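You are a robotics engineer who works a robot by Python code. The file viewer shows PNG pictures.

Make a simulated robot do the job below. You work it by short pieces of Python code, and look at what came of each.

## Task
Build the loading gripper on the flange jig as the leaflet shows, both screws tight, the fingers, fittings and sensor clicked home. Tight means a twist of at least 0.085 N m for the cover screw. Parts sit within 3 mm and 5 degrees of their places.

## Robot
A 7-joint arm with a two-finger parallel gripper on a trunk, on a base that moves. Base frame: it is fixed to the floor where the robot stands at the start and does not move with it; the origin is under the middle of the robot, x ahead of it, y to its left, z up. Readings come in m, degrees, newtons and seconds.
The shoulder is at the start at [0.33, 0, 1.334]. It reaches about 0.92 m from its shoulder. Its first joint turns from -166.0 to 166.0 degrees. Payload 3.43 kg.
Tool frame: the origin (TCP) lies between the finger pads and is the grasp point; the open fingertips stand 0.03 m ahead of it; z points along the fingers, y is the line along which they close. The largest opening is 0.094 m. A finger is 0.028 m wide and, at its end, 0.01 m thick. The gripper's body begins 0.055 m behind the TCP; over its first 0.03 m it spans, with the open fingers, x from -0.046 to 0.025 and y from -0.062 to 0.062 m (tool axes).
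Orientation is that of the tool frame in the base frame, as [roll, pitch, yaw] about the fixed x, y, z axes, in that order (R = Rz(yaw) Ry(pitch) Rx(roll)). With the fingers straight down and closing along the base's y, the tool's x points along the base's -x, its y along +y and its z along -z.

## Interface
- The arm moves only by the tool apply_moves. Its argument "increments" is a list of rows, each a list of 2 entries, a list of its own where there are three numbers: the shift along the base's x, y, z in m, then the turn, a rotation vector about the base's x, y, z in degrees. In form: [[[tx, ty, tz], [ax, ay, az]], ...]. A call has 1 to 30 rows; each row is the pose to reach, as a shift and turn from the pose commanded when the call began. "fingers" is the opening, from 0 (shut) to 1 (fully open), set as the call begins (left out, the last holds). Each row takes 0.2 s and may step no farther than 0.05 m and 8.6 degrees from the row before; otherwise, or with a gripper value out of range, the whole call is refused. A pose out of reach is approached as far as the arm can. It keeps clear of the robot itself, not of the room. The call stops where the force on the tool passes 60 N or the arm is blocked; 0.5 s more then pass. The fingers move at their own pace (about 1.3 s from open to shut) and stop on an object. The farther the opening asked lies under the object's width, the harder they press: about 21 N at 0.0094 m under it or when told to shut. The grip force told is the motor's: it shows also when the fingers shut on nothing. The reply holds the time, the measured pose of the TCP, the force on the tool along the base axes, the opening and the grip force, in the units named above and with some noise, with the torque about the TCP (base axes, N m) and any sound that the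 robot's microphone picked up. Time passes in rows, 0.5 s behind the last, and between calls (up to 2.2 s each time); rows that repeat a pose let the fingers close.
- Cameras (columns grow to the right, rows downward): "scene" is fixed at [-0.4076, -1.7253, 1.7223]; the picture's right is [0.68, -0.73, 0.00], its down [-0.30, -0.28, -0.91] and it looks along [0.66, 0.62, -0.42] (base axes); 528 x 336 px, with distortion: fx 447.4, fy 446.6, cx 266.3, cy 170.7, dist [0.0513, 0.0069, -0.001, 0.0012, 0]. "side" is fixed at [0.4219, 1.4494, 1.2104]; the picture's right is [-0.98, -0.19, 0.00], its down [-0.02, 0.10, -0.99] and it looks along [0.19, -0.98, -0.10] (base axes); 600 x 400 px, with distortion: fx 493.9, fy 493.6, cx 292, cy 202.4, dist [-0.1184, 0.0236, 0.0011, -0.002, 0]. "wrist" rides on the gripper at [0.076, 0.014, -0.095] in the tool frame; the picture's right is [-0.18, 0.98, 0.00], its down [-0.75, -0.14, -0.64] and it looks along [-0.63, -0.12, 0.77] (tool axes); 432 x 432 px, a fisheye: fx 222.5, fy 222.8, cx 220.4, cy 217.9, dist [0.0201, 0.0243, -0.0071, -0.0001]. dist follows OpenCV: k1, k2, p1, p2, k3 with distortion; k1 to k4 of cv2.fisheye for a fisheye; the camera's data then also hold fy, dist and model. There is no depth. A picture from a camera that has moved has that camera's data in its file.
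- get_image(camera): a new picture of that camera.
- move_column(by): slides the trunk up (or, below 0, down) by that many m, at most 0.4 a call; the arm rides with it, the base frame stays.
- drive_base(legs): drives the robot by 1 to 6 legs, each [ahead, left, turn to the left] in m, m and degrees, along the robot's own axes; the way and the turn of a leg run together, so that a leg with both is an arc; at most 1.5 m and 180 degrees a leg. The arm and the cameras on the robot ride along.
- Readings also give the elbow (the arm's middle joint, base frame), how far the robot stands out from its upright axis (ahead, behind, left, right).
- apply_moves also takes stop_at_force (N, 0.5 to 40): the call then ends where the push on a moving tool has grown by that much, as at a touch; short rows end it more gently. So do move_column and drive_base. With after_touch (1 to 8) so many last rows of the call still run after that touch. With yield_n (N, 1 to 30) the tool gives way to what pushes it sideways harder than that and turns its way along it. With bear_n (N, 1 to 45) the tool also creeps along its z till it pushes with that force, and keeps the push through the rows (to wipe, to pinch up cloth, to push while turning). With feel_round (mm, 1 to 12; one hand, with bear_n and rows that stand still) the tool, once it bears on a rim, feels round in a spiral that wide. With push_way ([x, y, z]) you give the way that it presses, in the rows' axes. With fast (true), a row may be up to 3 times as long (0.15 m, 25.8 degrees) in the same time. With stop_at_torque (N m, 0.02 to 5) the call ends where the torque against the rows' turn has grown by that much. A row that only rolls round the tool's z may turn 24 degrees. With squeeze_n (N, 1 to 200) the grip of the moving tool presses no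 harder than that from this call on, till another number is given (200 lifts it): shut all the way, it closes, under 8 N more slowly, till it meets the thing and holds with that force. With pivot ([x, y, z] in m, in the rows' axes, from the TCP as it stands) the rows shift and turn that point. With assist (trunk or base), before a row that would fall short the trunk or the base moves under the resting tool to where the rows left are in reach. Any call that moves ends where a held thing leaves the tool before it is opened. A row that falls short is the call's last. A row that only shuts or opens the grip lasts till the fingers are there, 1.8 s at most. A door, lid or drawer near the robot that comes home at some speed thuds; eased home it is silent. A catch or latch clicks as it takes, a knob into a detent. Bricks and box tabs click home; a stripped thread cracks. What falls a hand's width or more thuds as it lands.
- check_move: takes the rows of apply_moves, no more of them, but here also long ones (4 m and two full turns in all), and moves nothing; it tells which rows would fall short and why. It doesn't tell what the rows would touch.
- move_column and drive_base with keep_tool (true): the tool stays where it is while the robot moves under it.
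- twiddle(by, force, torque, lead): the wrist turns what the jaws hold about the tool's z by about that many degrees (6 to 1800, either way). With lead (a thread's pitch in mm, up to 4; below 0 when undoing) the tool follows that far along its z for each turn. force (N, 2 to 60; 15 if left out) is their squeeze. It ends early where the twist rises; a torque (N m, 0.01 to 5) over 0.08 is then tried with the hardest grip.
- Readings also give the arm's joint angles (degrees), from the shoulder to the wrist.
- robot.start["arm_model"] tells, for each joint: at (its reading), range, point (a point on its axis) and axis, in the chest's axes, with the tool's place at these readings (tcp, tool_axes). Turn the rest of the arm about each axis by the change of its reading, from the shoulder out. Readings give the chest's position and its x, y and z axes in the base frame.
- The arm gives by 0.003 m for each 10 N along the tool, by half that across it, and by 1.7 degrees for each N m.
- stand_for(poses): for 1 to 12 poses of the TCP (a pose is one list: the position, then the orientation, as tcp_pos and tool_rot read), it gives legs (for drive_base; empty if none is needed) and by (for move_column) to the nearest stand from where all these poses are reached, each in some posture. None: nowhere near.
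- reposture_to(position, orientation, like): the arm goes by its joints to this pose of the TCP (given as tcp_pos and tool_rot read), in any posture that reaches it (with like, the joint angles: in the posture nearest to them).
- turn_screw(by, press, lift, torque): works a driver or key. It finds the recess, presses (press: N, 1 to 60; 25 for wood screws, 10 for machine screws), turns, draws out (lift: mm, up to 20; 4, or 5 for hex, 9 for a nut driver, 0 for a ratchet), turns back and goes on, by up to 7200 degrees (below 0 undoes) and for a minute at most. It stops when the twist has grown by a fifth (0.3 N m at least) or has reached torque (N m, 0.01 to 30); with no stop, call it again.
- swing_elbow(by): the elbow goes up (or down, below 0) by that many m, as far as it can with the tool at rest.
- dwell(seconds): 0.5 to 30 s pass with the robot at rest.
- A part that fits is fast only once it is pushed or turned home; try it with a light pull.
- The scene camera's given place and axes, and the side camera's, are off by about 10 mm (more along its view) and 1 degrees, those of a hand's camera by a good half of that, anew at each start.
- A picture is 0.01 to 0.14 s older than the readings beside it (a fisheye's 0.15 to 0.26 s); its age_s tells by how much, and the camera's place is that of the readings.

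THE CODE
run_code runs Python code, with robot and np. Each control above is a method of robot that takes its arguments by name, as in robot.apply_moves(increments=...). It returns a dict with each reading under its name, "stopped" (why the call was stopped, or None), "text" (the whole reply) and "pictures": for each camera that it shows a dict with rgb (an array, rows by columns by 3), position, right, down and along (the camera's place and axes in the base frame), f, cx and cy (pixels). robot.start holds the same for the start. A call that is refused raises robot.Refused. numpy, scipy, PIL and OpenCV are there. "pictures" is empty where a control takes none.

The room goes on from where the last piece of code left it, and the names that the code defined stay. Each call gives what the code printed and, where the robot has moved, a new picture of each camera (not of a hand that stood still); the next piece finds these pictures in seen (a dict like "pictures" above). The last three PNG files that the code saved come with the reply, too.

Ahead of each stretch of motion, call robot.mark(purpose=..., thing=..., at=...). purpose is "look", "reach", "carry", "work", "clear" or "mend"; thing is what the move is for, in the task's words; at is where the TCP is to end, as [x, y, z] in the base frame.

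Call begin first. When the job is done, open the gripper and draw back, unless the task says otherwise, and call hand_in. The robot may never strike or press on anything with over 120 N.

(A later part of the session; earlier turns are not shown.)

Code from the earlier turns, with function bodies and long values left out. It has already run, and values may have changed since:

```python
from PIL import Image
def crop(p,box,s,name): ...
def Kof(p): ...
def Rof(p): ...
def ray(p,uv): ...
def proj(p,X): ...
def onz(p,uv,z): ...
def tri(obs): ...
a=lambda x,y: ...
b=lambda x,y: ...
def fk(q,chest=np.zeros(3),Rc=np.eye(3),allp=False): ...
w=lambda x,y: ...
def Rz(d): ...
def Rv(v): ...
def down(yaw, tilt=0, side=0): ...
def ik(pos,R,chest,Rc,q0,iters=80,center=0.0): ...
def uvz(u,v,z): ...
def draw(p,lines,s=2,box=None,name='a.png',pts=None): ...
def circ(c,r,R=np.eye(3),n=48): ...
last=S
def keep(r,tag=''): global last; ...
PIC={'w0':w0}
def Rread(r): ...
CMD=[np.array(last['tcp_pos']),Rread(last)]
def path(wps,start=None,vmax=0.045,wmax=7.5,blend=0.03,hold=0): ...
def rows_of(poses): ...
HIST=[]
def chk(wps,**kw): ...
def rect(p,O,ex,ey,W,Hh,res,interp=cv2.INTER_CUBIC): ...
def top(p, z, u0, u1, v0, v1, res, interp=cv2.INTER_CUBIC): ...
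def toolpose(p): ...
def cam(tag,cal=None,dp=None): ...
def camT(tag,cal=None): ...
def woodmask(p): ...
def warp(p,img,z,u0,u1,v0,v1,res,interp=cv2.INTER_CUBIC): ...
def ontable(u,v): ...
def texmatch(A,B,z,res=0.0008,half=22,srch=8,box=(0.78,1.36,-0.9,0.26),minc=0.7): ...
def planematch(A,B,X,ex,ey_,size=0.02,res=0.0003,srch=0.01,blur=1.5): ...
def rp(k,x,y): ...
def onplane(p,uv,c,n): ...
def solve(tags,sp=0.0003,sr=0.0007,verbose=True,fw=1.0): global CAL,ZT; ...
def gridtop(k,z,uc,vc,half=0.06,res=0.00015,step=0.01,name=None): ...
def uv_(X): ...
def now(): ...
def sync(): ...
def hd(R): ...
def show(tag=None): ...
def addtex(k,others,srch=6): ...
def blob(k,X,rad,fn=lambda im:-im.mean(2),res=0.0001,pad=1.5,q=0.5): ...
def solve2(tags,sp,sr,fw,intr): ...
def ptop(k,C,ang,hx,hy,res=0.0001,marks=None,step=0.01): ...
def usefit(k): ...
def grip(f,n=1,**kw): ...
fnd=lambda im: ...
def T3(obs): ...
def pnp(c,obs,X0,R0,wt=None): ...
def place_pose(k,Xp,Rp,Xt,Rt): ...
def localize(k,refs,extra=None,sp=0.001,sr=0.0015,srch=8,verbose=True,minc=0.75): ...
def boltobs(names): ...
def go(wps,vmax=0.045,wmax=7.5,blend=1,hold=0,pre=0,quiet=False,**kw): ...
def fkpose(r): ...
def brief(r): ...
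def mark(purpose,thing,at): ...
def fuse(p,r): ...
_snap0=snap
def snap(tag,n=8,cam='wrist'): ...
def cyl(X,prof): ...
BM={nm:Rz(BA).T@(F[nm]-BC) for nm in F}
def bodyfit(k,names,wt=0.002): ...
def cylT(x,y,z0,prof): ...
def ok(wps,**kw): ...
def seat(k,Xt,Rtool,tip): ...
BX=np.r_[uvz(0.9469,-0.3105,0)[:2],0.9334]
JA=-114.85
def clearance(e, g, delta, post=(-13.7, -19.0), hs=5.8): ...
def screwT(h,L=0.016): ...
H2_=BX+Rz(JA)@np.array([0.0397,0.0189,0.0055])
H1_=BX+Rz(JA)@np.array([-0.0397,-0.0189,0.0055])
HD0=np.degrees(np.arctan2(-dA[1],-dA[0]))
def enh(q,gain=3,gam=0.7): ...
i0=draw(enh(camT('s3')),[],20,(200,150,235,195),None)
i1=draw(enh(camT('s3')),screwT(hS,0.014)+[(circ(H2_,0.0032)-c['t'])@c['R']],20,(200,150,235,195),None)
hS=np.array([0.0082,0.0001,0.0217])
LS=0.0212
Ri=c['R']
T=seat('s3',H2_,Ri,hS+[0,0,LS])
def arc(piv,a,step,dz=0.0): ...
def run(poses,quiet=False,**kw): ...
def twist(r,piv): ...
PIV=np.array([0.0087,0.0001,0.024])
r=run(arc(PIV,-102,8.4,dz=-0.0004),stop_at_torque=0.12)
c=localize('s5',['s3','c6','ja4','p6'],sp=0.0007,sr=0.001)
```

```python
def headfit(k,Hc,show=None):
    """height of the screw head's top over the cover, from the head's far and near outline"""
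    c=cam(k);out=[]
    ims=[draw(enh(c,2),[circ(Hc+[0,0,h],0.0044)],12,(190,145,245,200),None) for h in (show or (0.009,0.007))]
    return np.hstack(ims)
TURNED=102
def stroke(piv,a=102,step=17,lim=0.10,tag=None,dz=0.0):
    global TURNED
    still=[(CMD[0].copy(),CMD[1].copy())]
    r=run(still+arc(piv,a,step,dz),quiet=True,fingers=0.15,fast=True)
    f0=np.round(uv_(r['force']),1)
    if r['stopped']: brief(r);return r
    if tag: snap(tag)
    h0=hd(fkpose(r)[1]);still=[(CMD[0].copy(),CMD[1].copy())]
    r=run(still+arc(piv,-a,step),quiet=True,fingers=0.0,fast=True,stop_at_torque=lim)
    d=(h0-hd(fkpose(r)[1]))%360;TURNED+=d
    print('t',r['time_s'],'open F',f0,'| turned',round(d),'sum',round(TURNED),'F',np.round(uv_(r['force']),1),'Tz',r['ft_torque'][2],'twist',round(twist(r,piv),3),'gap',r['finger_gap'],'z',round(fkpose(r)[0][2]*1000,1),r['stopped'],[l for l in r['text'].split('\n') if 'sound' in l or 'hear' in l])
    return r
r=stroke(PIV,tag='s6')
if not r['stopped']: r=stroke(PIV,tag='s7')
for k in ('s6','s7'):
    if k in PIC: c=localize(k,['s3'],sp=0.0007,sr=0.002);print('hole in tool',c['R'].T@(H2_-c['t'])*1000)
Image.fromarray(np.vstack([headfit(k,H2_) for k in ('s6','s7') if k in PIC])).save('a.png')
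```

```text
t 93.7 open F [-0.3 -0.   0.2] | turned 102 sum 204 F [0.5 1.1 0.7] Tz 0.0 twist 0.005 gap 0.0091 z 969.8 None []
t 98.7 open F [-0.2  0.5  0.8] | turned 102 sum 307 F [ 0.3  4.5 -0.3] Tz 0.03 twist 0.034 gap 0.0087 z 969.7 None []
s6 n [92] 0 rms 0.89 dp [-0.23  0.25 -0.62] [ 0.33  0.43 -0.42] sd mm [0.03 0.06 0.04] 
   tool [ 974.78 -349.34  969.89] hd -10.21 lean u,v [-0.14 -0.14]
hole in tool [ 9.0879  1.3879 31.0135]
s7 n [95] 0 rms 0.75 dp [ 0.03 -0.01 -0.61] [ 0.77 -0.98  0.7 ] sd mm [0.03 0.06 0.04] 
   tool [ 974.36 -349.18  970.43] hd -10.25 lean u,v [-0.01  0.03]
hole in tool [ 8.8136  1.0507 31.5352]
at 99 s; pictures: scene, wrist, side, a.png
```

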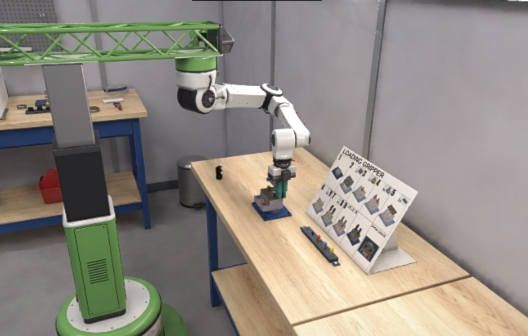

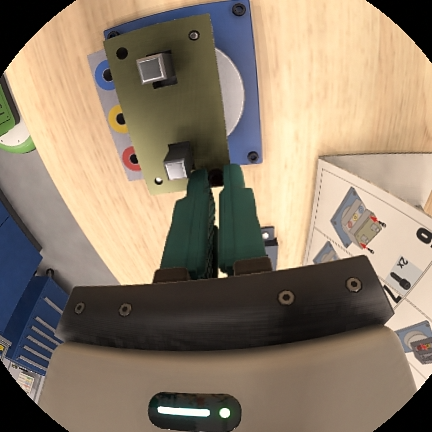

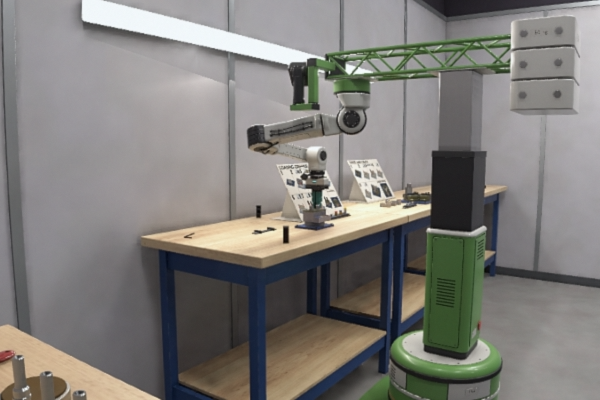

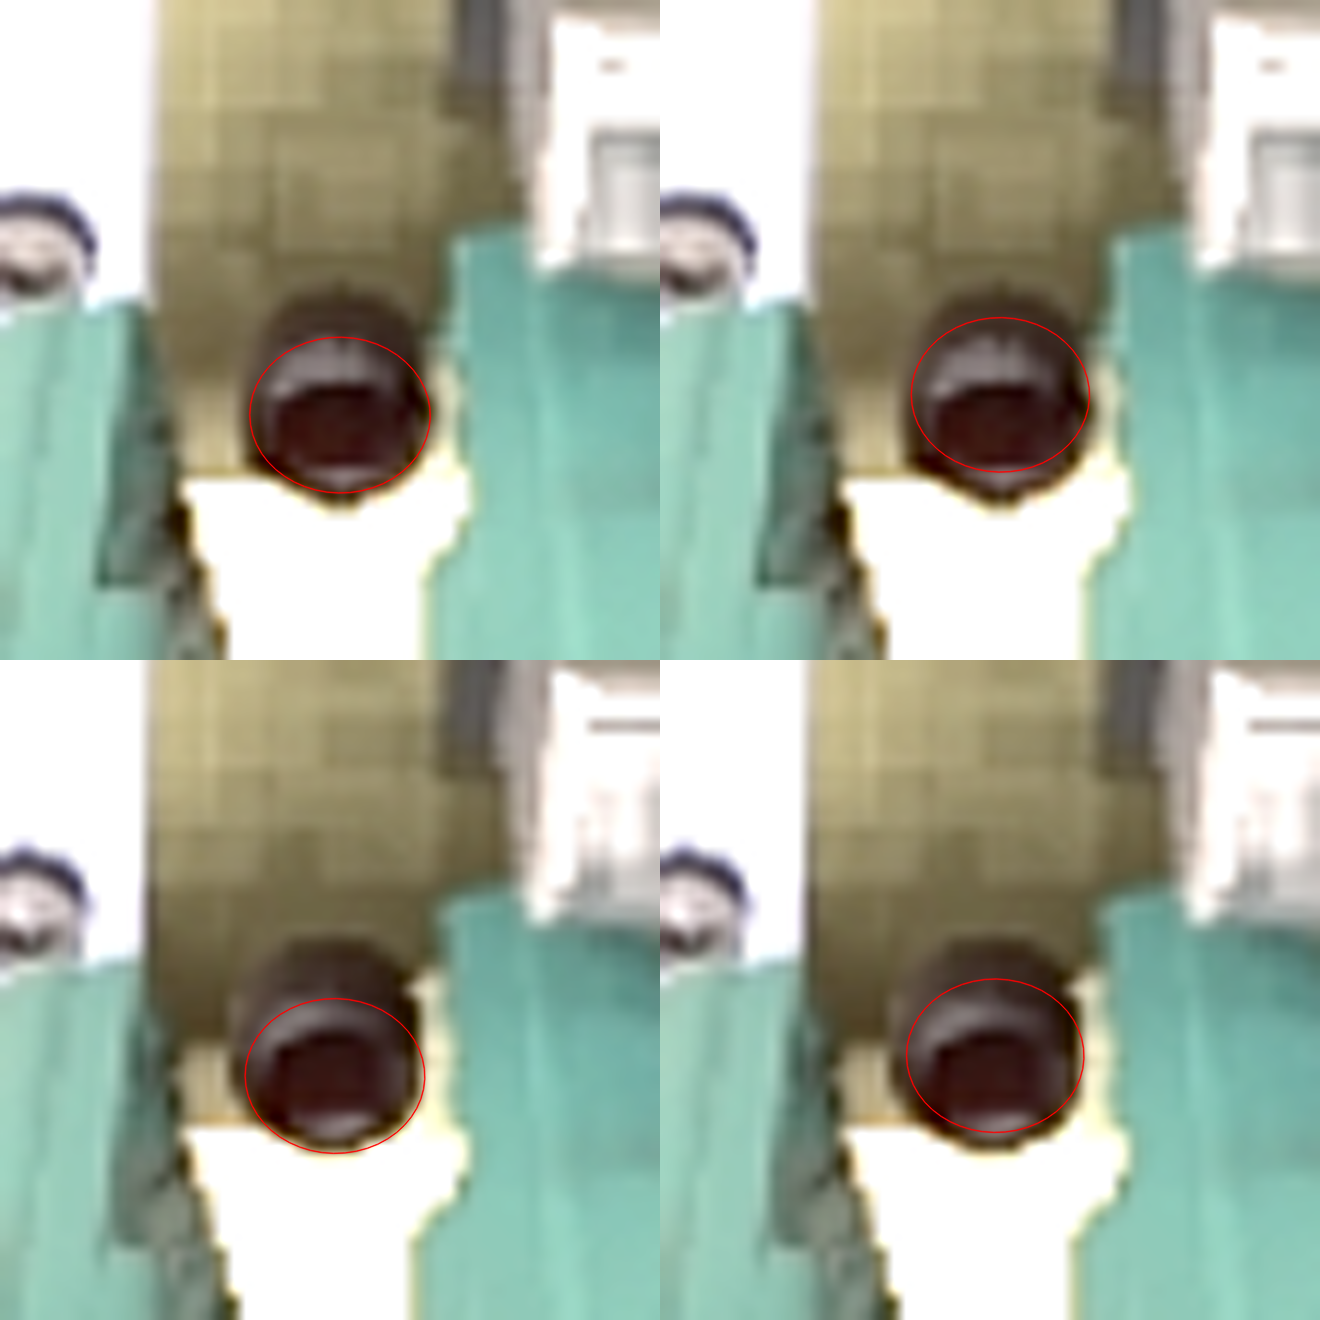

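```python
def stroke(piv,a=102,step=17,lim=0.10,tag=None,shift=np.zeros(3),back=None):
    global TURNED
    still=[(CMD[0].copy(),CMD[1].copy())]
    ps=arc(piv,a if back is None else back,step);ps=[(p_+shift*min(1,(i+1)/2),R_) for i,(p_,R_) in enumerate(ps)]
    r=run(still+ps,quiet=True,fingers=0.15,fast=True)
    f0=np.round(uv_(r['force']),1)
    if r['stopped']: brief(r);return r
    if tag: snap(tag)
    h0=hd(fkpose(r)[1]);still=[(CMD[0].copy(),CMD[1].copy())]
    r=run(still+arc(piv,-a,step),quiet=True,fingers=0.0,fast=True,stop_at_torque=lim)
    d=(h0-hd(fkpose(r)[1])+30)%360-30;TURNED+=d
    print('t',r['time_s'],'open F',f0,'| turned',round(d),'sum',round(TURNED),'F',np.round(uv_(r['force']),1),'Tz',r['ft_torque'][2],'twist',round(twist(r,piv),3),'gap',r['finger_gap'],'z',round(fkpose(r)[0][2]*1000,1),r['stopped'],[l for l in r['text'].split('\n') if 'sound' in l or 'hear' in l])
    return r
tags=[]
for i in range(6):
    tags.append('s8_%d'%i)
    r=stroke(PIV,tag=tags[-1],shift=uvz(-0.0003,0.0007,0) if i==0 else np.zeros(3))
    if r['stopped'] or twist(r,PIV)>0.07: break
for k in (tags[0],tags[-1]):
    c=localize(k,['s3'],sp=0.0007,sr=0.002);print('hole in tool',c['R'].T@(H2_-c['t'])*1000)
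Image.fromarray(np.vstack([headfit(k,H2_,(0.008,0.006)) for k in (tags[0],tags[-1])])).save('a.png')
```

```text
t 104.3 open F [-0.4  0.   0.9] | turned 102 sum 409 F [ 0.2  0.4 -2.9] Tz 0.05 twist 0.052 gap 0.0086 z 970.1 None []
t 109.2 open F [0.8 0.1 0.6] | turned 102 sum 511 F [-1.3  0.   1.2] Tz 0.0 twist -0.012 gap 0.0088 z 971.4 None []
t 114.9 open F [-0.3  0.3  0.3] | turned 102 sum 613 F [ 4.2 -3.5  2. ] Tz -0.06 twist -0.025 gap 0.0091 z 969.8 None []
t 120.2 open F [-0.1  0.3  0.5] | turned 102 sum 715 F [-0.7  1.5  1.2] Tz 0.01 twist 0.005 gap 0.0088 z 970.6 None []
t 125.0 open F [-0.5 -0.   0.6] | turned 102 sum 818 F [ 2.3 -1.2  0.4] Tz -0.01 twist 0.01 gap 0.0088 z 968.7 None []
t 129.8 open F [ 0.6 -0.6 -0.5] | turned 103 sum 921 F [ 1.8 -0.3  0. ] Tz -0.03 twist -0.015 gap 0.0088 z 969.7 None []
s8_0 n [66] 0 rms 2.39 dp [-0.19  0.24 -3.16] [-1.02 -0.31 -0.41] sd mm [0.05 0.07 0.05] 
   tool [ 973.62 -348.39  969.51] hd -12.77 lean u,v [-0.13 -0.17]
hole in tool [ 8.1981 -0.1737 30.6327]
s8_5 n [89] 0 rms 0.83 dp [-0.18  0.16 -0.92] [0.17 0.88 0.59] sd mm [0.03 0.06 0.04] 
   tool [ 974.16 -347.37  969.65] hd -10.24 lean u,v [-0.05 -0.32]
hole in tool [ 8.991  -0.5711 30.7685]
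at 130 s; pictures: scene, wrist, side, a.png
```

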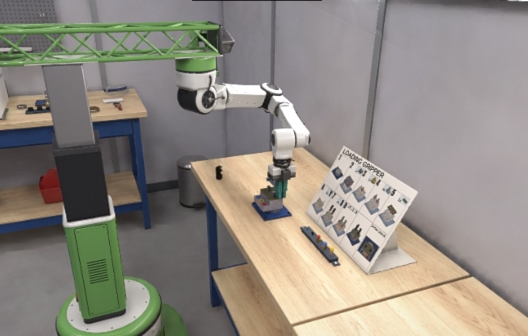

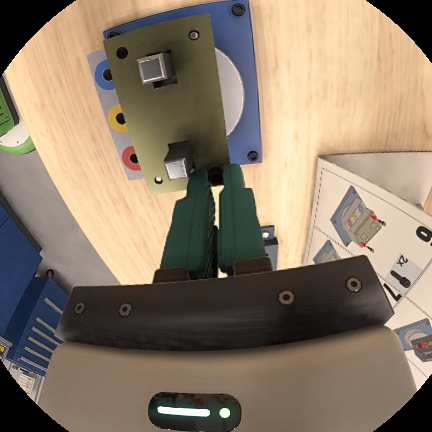

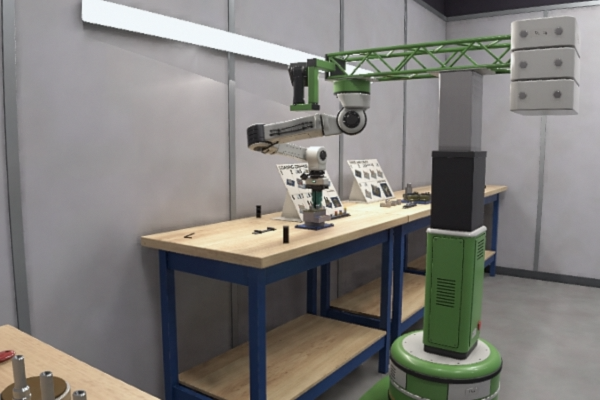

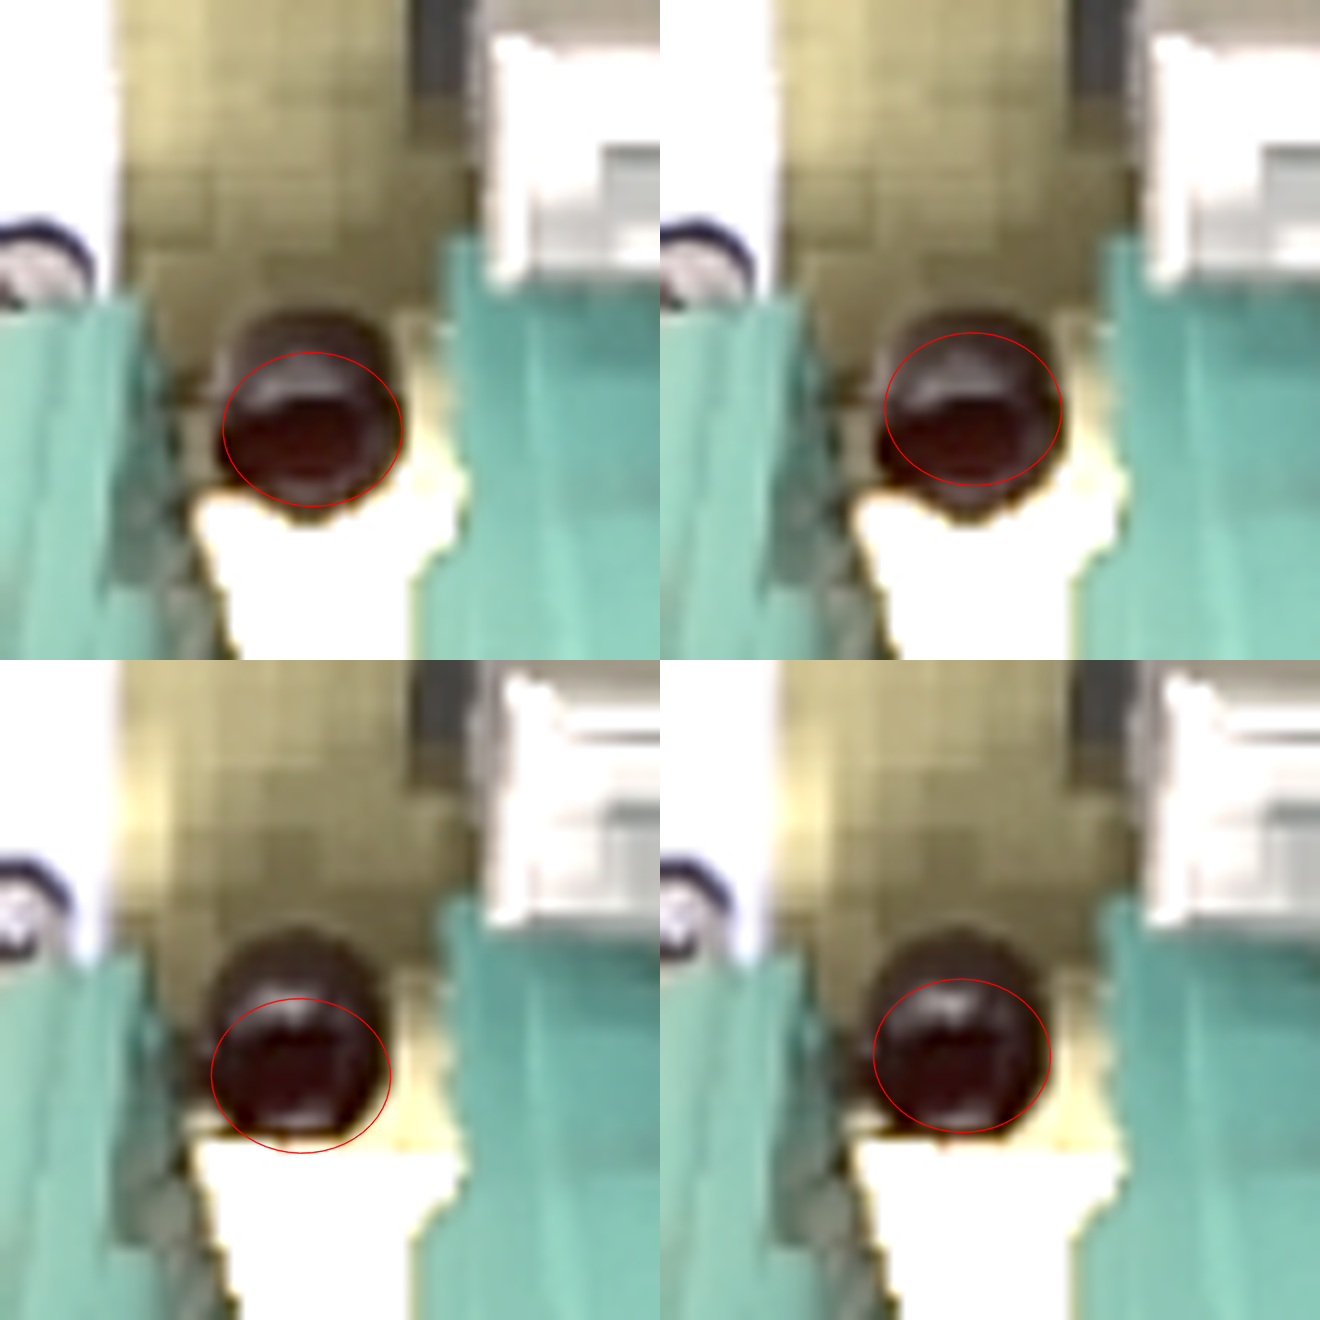

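```python
def snap(tag,n=8,cam='wrist'):
    for _ in range(2): robot.get_image(camera=cam)
    p=_snap0(tag,n,cam)
    if cam=='wrist':
        p['read']={k:v for k,v in last.items() if k!='pictures'};fuse(p,last)
    return p
tags=[]
for i in range(5):
    tags.append('s9_%d'%i)
    r=stroke(PIV,tag=tags[-1],shift=uvz(0,-0.0002,0) if i==0 else np.zeros(3))
    if r['stopped'] or twist(r,PIV)>0.07: break
for k in (tags[0],tags[-1]):
    c=localize(k,['s3'],sp=0.0007,sr=0.004);print('hole in tool',c['R'].T@(H2_-c['t'])*1000)
Image.fromarray(np.vstack([headfit(k,H2_,(0.0065,0.005)) for k in (tags[0],tags[-1])])).save('a.png')
```

```text
t 134.6 open F [-0.9  0.  -0.4] | turned 102 sum 1023 F [2.9 0.7 0.7] Tz -0.04 twist -0.014 gap 0.0087 z 968.9 None []
t 139.2 open F [-0.4  0.2  0.3] | turned 102 sum 1125 F [ 1.5  2.8 -0.4] Tz -0.07 twist -0.057 gap 0.0084 z 969.4 None []
t 144.2 open F [0.3 0.1 0.3] | turned 102 sum 1227 F [ 1.5 -1.4  0.4] Tz -0.02 twist -0.007 gap 0.009 z 969.8 None []
t 149.2 open F [-0.9  0.  -0.2] | turned 102 sum 1329 F [-0.1  3.8  0.6] Tz -0.01 twist -0.009 gap 0.009 z 970.2 None []
t 154.6 open F [ 0.2  0.5 -0.2] | turned 102 sum 1431 F [ 1.9 -1.8  2.6] Tz 0.01 twist 0.026 gap 0.008 z 971.3 None []
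s9_0 n [89] 0 rms 0.99 dp [-0.02  0.02 -2.51] [-0.29  0.71  0.22] sd mm [0.03 0.06 0.04] 
   tool [ 973.33 -348.61  969.77] hd -12.28 lean u,v [-0.1  -0.34]
hole in tool [ 7.8696  0.141  30.8937]
s9_4 n [91] 0 rms 0.71 dp [-0.05  0.07 -0.57] [ 0.87  0.03 -0.86] sd mm [0.03 0.06 0.04] 
   tool [ 974.16 -348.03  969.94] hd -9.99 lean u,v [-0.01 -0.31]
hole in tool [ 8.8548  0.1069 31.0559]
at 155 s; pictures: scene, wrist, side, a.png
```

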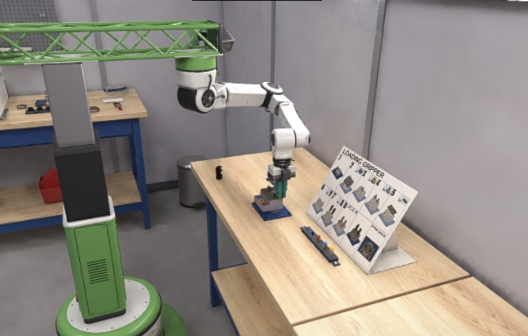

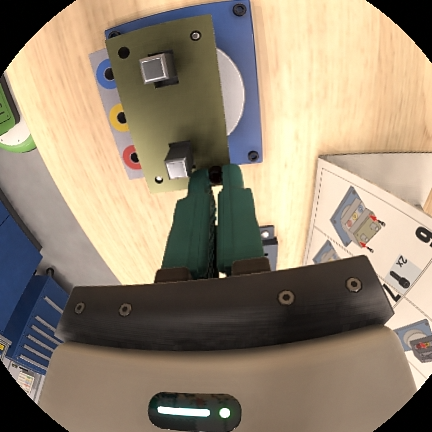

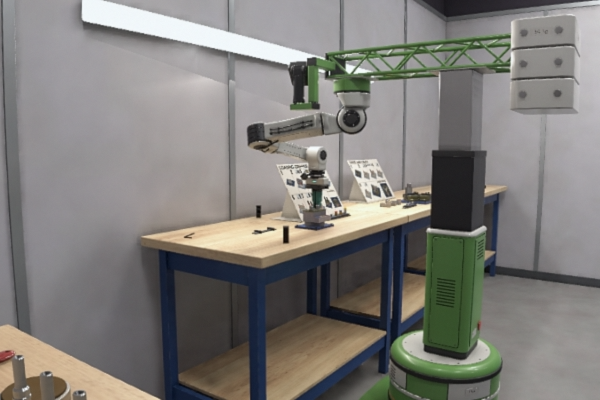

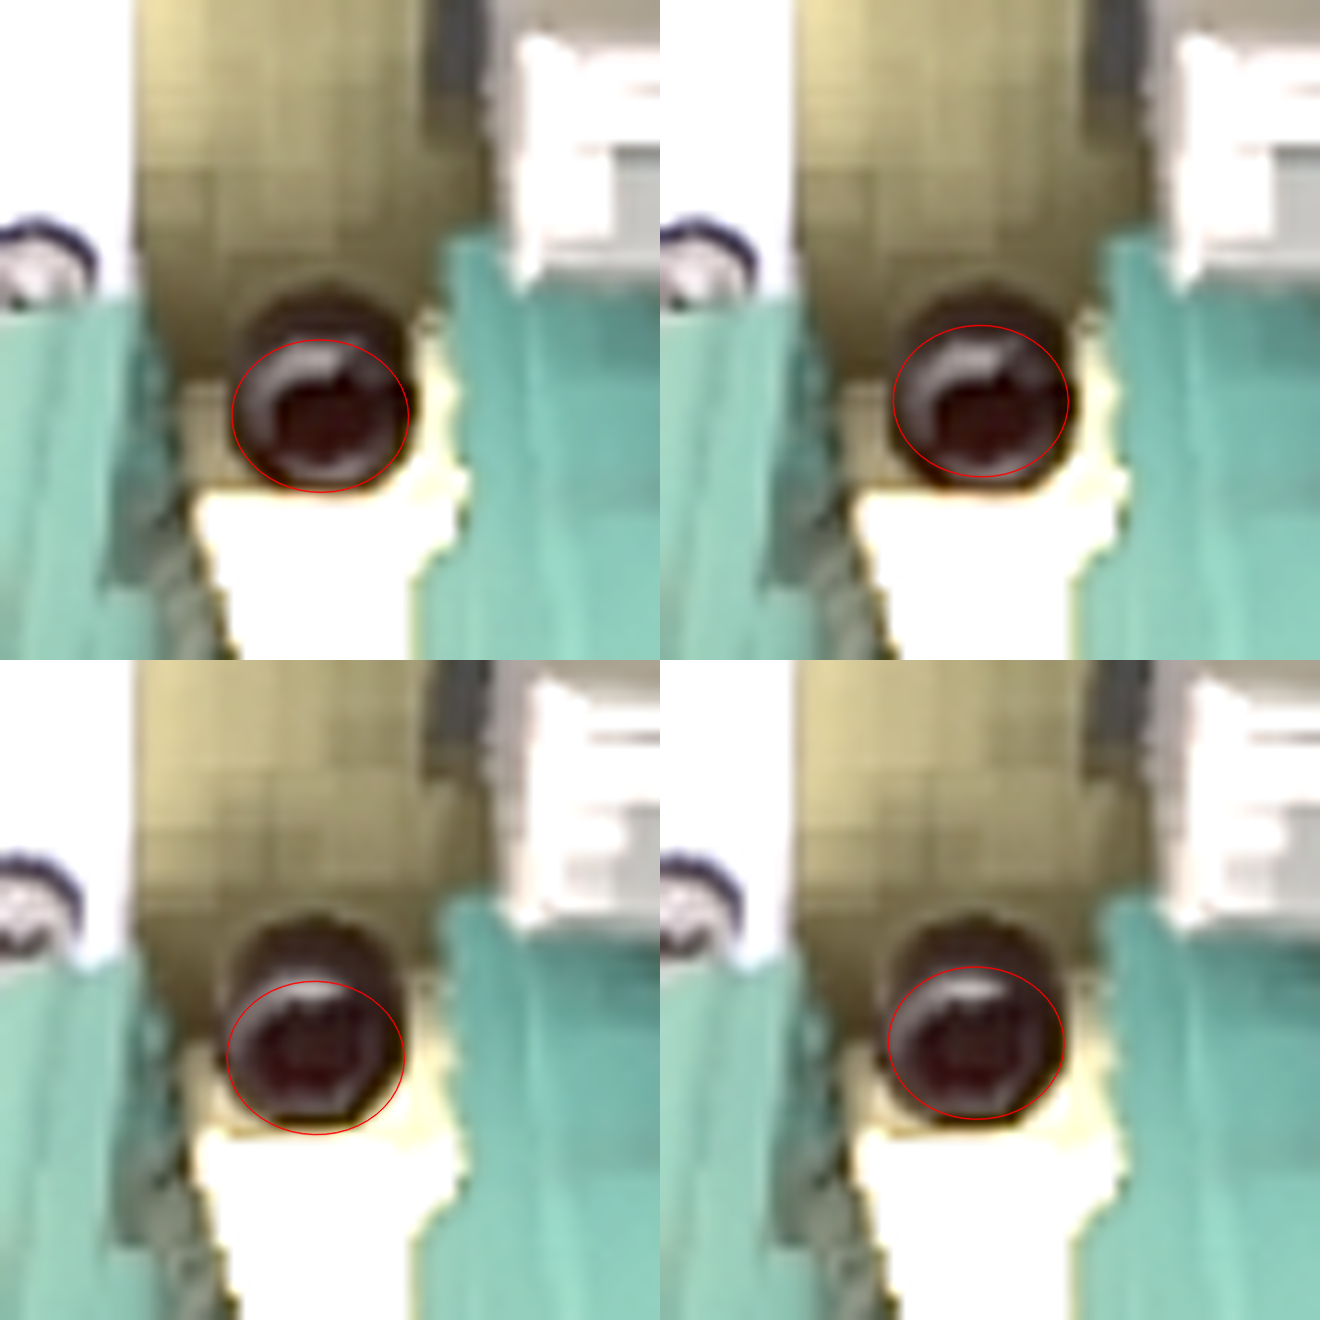

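```python
tags=[]
for i in range(3):
    tags.append('s10_%d'%i)
    r=stroke(PIV,tag=tags[-1],shift=uvz(0,0,-0.0003) if i==0 else np.zeros(3),step=15,lim=0.12)
    if r['stopped'] or twist(r,PIV)>0.07: break
brief(r)
for k in (tags[0],tags[-1]):
    c=localize(k,['s3'],sp=0.0007,sr=0.004);print('hole in tool',c['R'].T@(H2_-c['t'])*1000)
Image.fromarray(np.vstack([headfit(k,H2_,(0.006,0.005)) for k in (tags[0],tags[-1])])).save('a.png')
```

```text
t 161.0 open F [ 0.2 -0.   0. ] | turned 102 sum 1534 F [1.3 1.3 0. ] Tz 0.07 twist 0.081 gap 0.0089 z 969.6 None []
t 161.0 uvz [ 966.8 -359.3  969.7] fk [ 966.7 -359.3  969.6] rot [179.9, -0.2, 68.0] F [1.3 1.3 0. ] T [ 0.01 -0.07  0.07] gap 0.0089 grip 21.1 elbow [ 1.04 -0.05  1.25]
    joint angles: [-27.6, 82.2, 109.7, 123.2, -72.4, -78.3, -11.1]
    joints allow a turn about the tool's z of: [190.0, -180.0]
s10_0 n [90] 0 rms 0.73 dp [-0.1   0.05 -0.24] [-0.3  -0.05  0.31] sd mm [0.03 0.06 0.04] 
   tool [ 974.37 -348.28  969.6 ] hd -9.98 lean u,v [-0.1  -0.29]
hole in tool [ 8.947   0.3721 30.727 ]
s10_0 n [90] 0 rms 0.73 dp [-0.1   0.05 -0.24] [-0.3  -0.05  0.31] sd mm [0.03 0.06 0.04] 
   tool [ 974.37 -348.28  969.6 ] hd -9.98 lean u,v [-0.1  -0.29]
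hole in tool [ 8.947   0.3721 30.727 ]
at 161 s; pictures: scene, wrist, side, a.png
```

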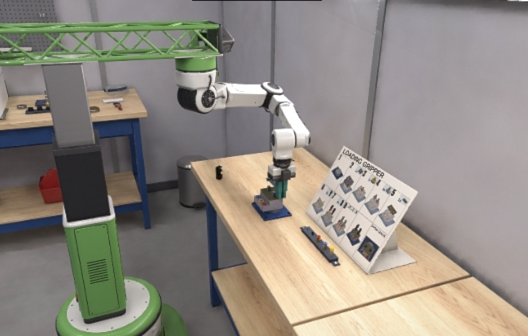

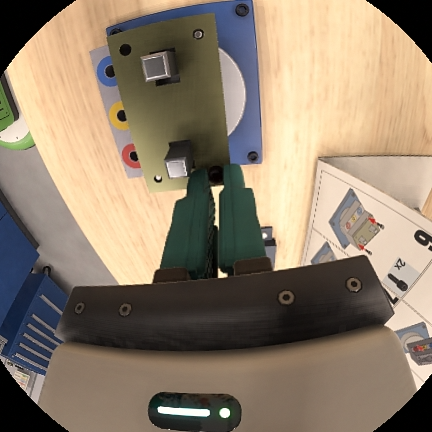

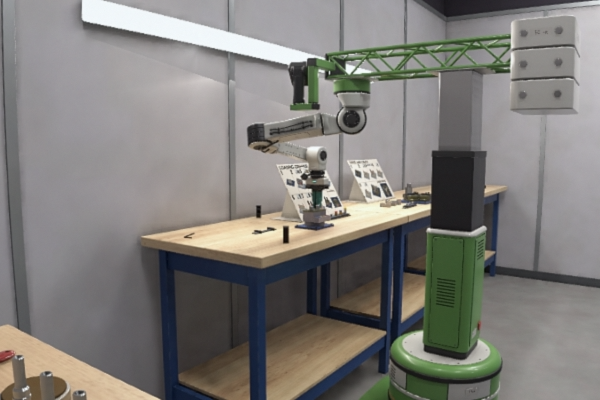

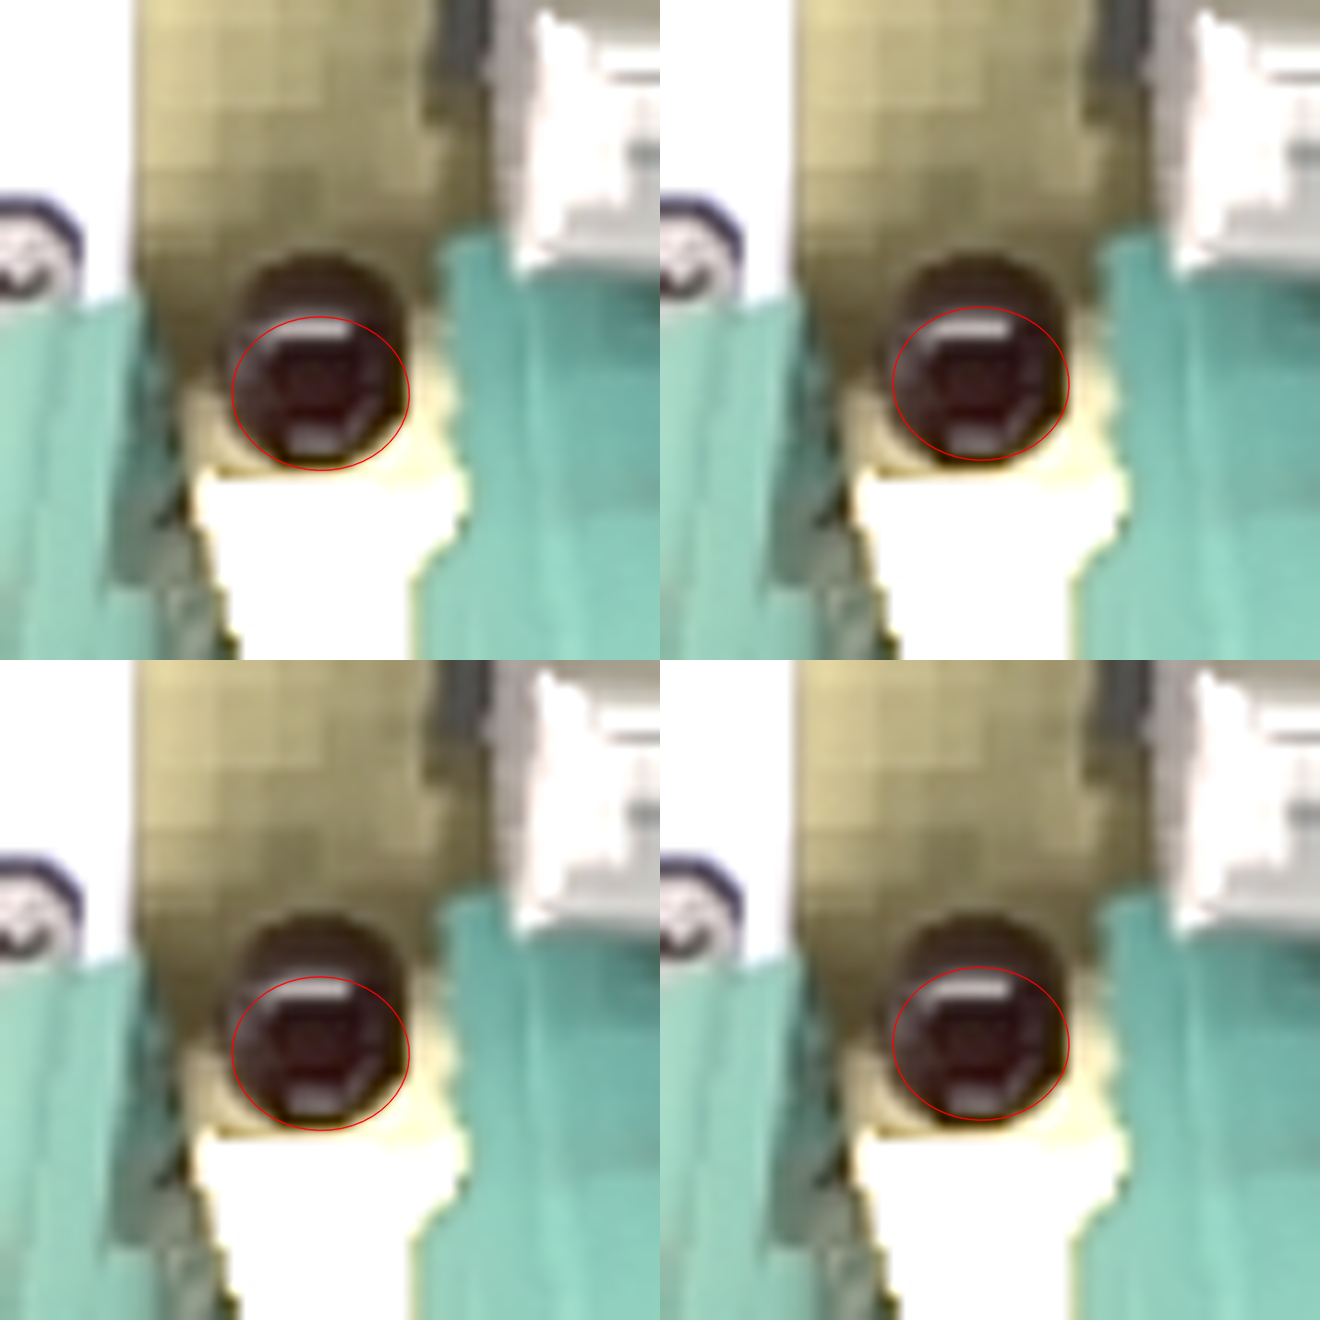

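```python
def holdtwist(piv,n=4):
    ts=[]
    for _ in range(n):
        r=robot.dwell(seconds=0.5);keep(r);ts.append(twist(r,piv))
    print('twist',np.round(ts,3),'mean',round(np.mean(ts),3),'F',np.round(uv_(r['force']),1),'gap',r['finger_gap']);return np.mean(ts)
holdtwist(PIV,3)
r=stroke(PIV,a=60,back=80,tag='s11',step=8.4,lim=0.15)
holdtwist(PIV,3)
p=snap('s12')
Image.fromarray(np.hstack([draw(enh(PIC[k],4,0.8),[],16,(195,155,235,195),None) for k in ('s11','s12')])).save('a.png')
```

```text
twist [0.005 0.033 0.041] mean 0.027 F [ 1.2  2.1 -0.8] gap 0.0088
t 168.4 open F [-0.6  0.4 -0.6] | turned 60 sum 1594 F [0.1 2.8 1.7] Tz 0.0 twist 0.01 gap 0.0086 z 968.8 None []
twist [ 0.008 -0.002  0.057] mean 0.021 F [0.5 3.9 1.4] gap 0.0086
at 170 s; pictures: scene, wrist, side, a.png
```

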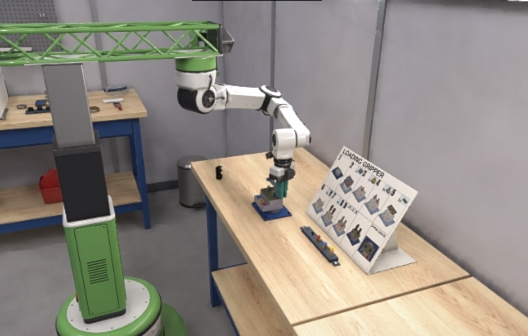

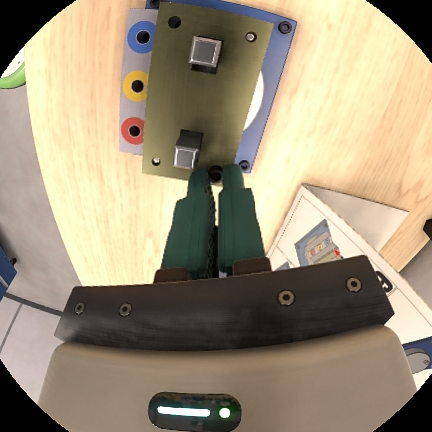

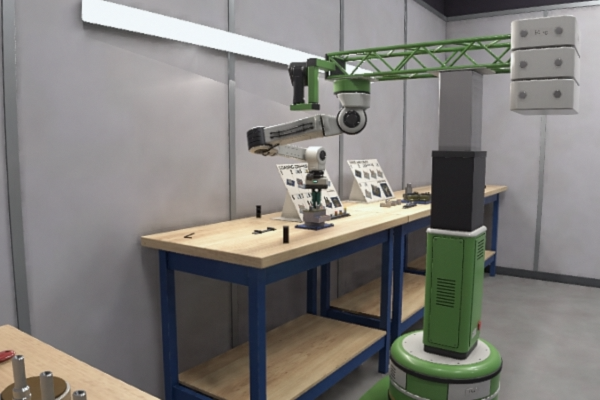

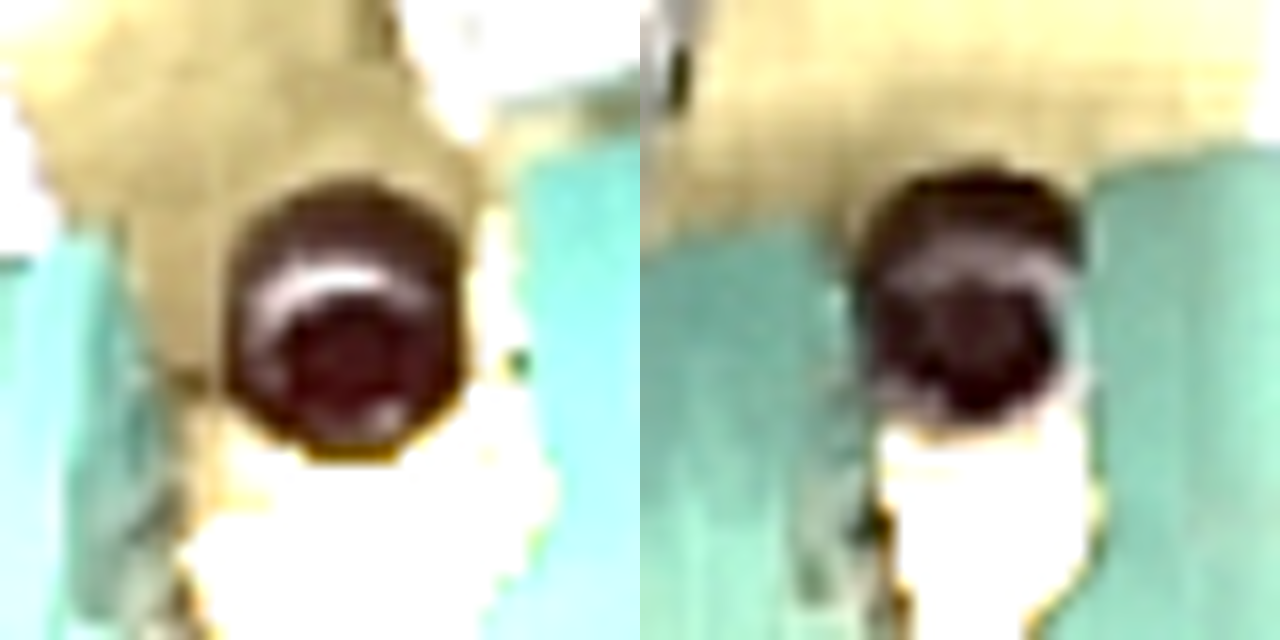

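```python
h0=hd(fkpose(last)[1])
r=run(arc(PIV,-22,5),stop_at_torque=0.06);print('turned',h0-hd(fkpose(r)[1]),'twist',twist(r,PIV))
```

```text
t 170.9 uvz [ 968.9 -359.2  969. ] fk [ 968.3 -359.5  970.2] rot [179.9, -0.2, 81.5] F [ 0.5 -0.6  1.3] T [ 0.03 -0.02 -0.05] gap 0.0086 grip 20.6 elbow [ 1.04 -0.05  1.24]
    joint angles: [-28.2, 80.8, 108.7, 122.9, -71.9, -79.9, -23.6]
    joints allow a turn about the tool's z of: [200.0, -170.0]
    stopped in row 3: the torque grew by the amount asked; the commanded pose is now the measured one
turned 6.6906848379432375 twist -0.047259694227418325
at 171 s; pictures: scene, wrist, side
```

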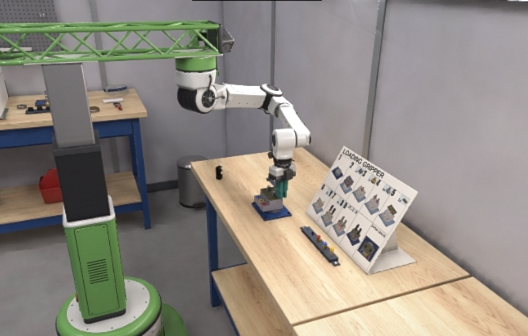

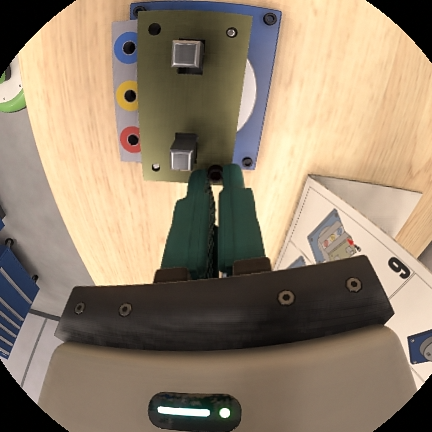

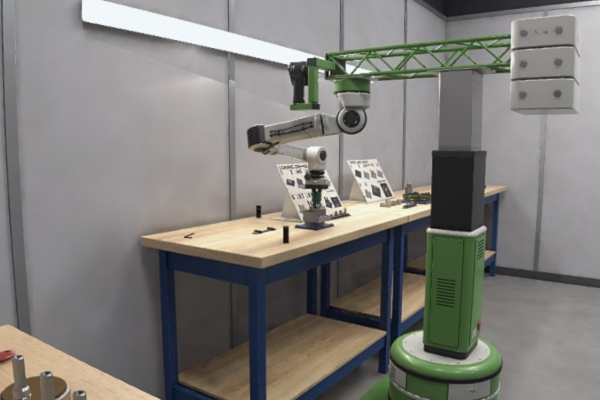

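```python
def coverfit(k,verbose=True):
    """body pose from the three ports and the free screw hole, level assumed"""
    R0=Rz(JA);obs=[]
    for nm in ('pr','py','pb'):
        obs.append((BM[nm],blob(k,BX+R0@BM[nm],0.004,fnd)[0]))
    return obs
p=snap('s13');c=localize('s13',['c6','ja4','p6','s3'],sp=0.0007,sr=0.003)
hb=blob('s13',H1_,0.0032,fnd);print('h1 moved',uv_(hb[1]-H1_)*1000)
print('hole in tool',c['R'].T@(H2_-c['t'])*1000)
Image.fromarray(ptop('s13',BX+[0,0,0.0055],JA,0.07,0.05,0.0001,marks=[(0,0,0.0995,0.0557)]+[(sx*0.0397,sy*0.019,0.003) for sx in(-1,1) for sy in (-1,1)])).save('b.png')
print([(d,e,round(clearance(e,14,d),1)) for d,e in ((-42,8.9),(-28,8.5),(-14,6),(0,3),(8,1),(13,0),(0,0),(-19,0))],[(d,round(clearance(0,8.8,d),1)) for d in (13,0,-10,-19)])
```

```text
s13 n [65, 68, 46, 14] 0 rms 0.66 dp [0.04 0.14 0.05] [-0.48 -0.94 -0.28] sd mm [0.04 0.03 0.01] 
   tool [ 968.75 -360.62  969.36] hd -98.37 lean u,v [-0.16  0.17]
h1 moved [ 0.874  -0.0473  0.    ]
hole in tool [10.6766 -0.1447 30.5034]
[(-42, 8.9, np.float64(6.3)), (-28, 8.5, np.float64(8.1)), (-14, 6, np.float64(7.7)), (0, 3, np.float64(7.4)), (8, 1, np.float64(3.9)), (13, 0, np.float64(2.0)), (0, 0, np.float64(4.8)), (-19, 0, np.float64(1.7))] [(13, np.float64(1.2)), (0, np.float64(3.4)), (-10, np.float64(2.1)), (-19, np.float64(0.6))]
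at 171 s; pictures: b.png
```

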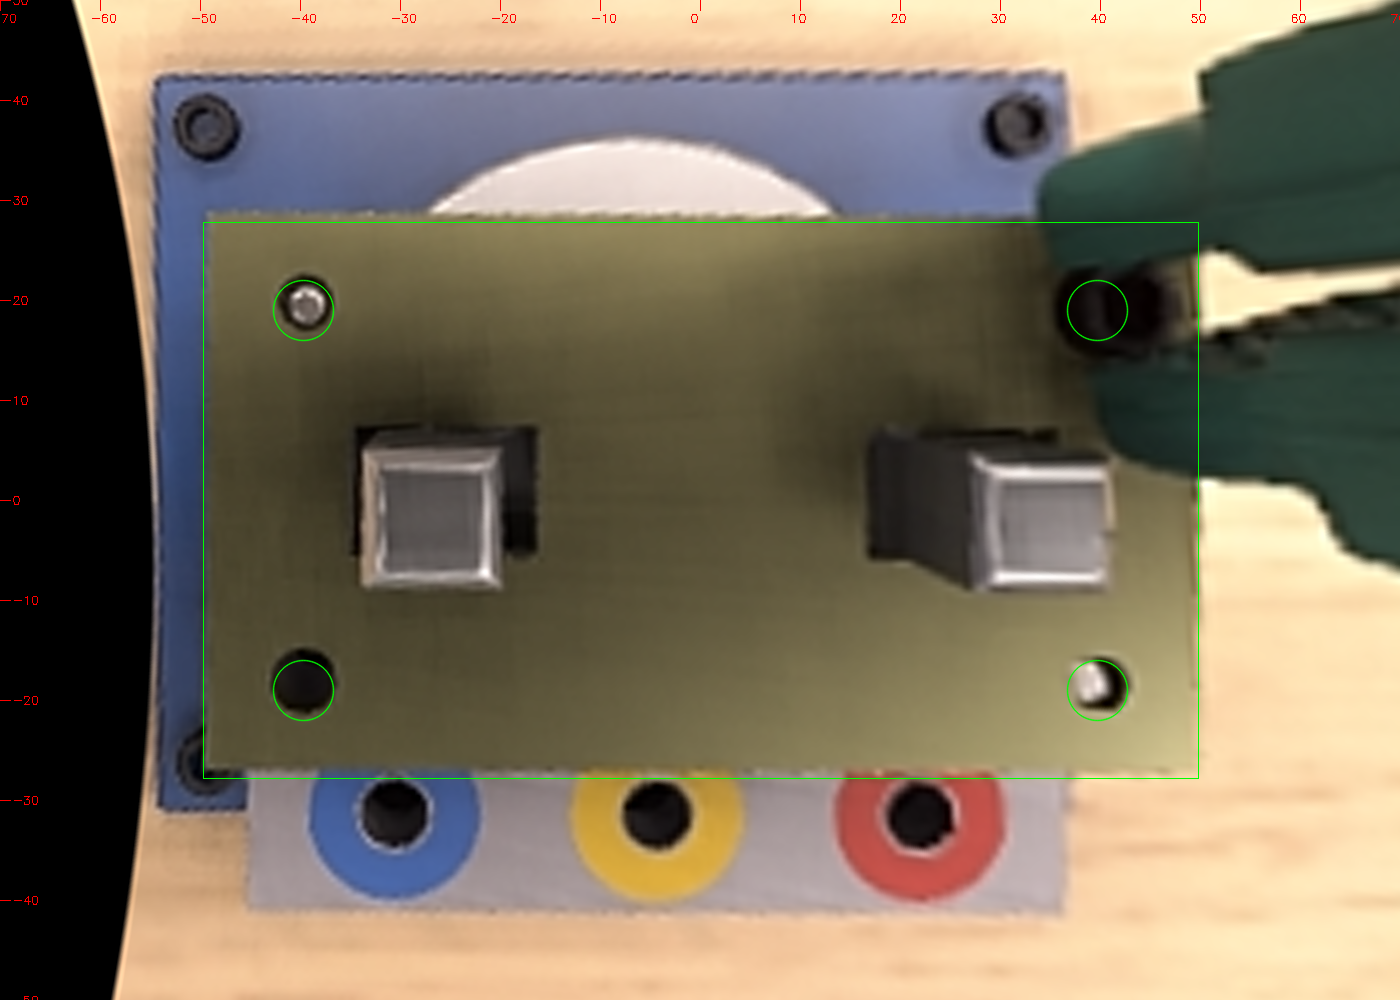

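```python
H2n=H2_+uvz(0.0002,-0.0003,0)
usefit('s13')
def spose(Hc,hd0,d,e,zt=0.0306): R=down(hd0+d);return (Hc-R@np.array([e,0,zt]),R)
ps=[spose(H2n,HD0,d,e) for d,e in ((-37,9.5e-3),(-29,8.7e-3),(-21,7.5e-3),(-13,6e-3),(-5,4e-3),(2,2e-3),(7,0.7e-3),(9,0))]
r=run([(CMD[0].copy(),CMD[1].copy())]+ps,fingers=0.15)
p=snap('s14');c=localize('s14',['s3','s13','p6'],sp=0.0007,sr=0.003);print('hole in tool',c['R'].T@(H2n-c['t'])*1000)
draw(enh(c,2),[circ(H2n+[0,0,0.0053],0.0045)],10,(175,135,255,215),'a.png');
```

```text
t 173.5 uvz [ 966.7 -348.6  969.7] fk [ 965.8 -349.3  970.5] rot [180.0, 0.1, 133.5] F [ 0.6 -0.5 -0.2] T [0.   0.   0.02] gap 0.0144 grip 0.0 elbow [ 1.02 -0.02  1.2 ]
    joint angles: [-33.1, 73.6, 104.7, 124.7, -68.1, -87.7, -71.7]
    joints allow a turn about the tool's z of: [260.0, -110.0]
s14 n [59, 80, 76] 0 rms 0.72 dp [-0.01  0.07 -0.72] [ 0.53 -1.    0.13] sd mm [0.03 0.03 0.02] 
   tool [ 966.81 -349.97  970.19] hd -47.34 lean u,v [ 0.11 -0.09]
hole in tool [ 0.7981 -0.9828 31.2928]
at 174 s; pictures: scene, wrist, side, a.png
```

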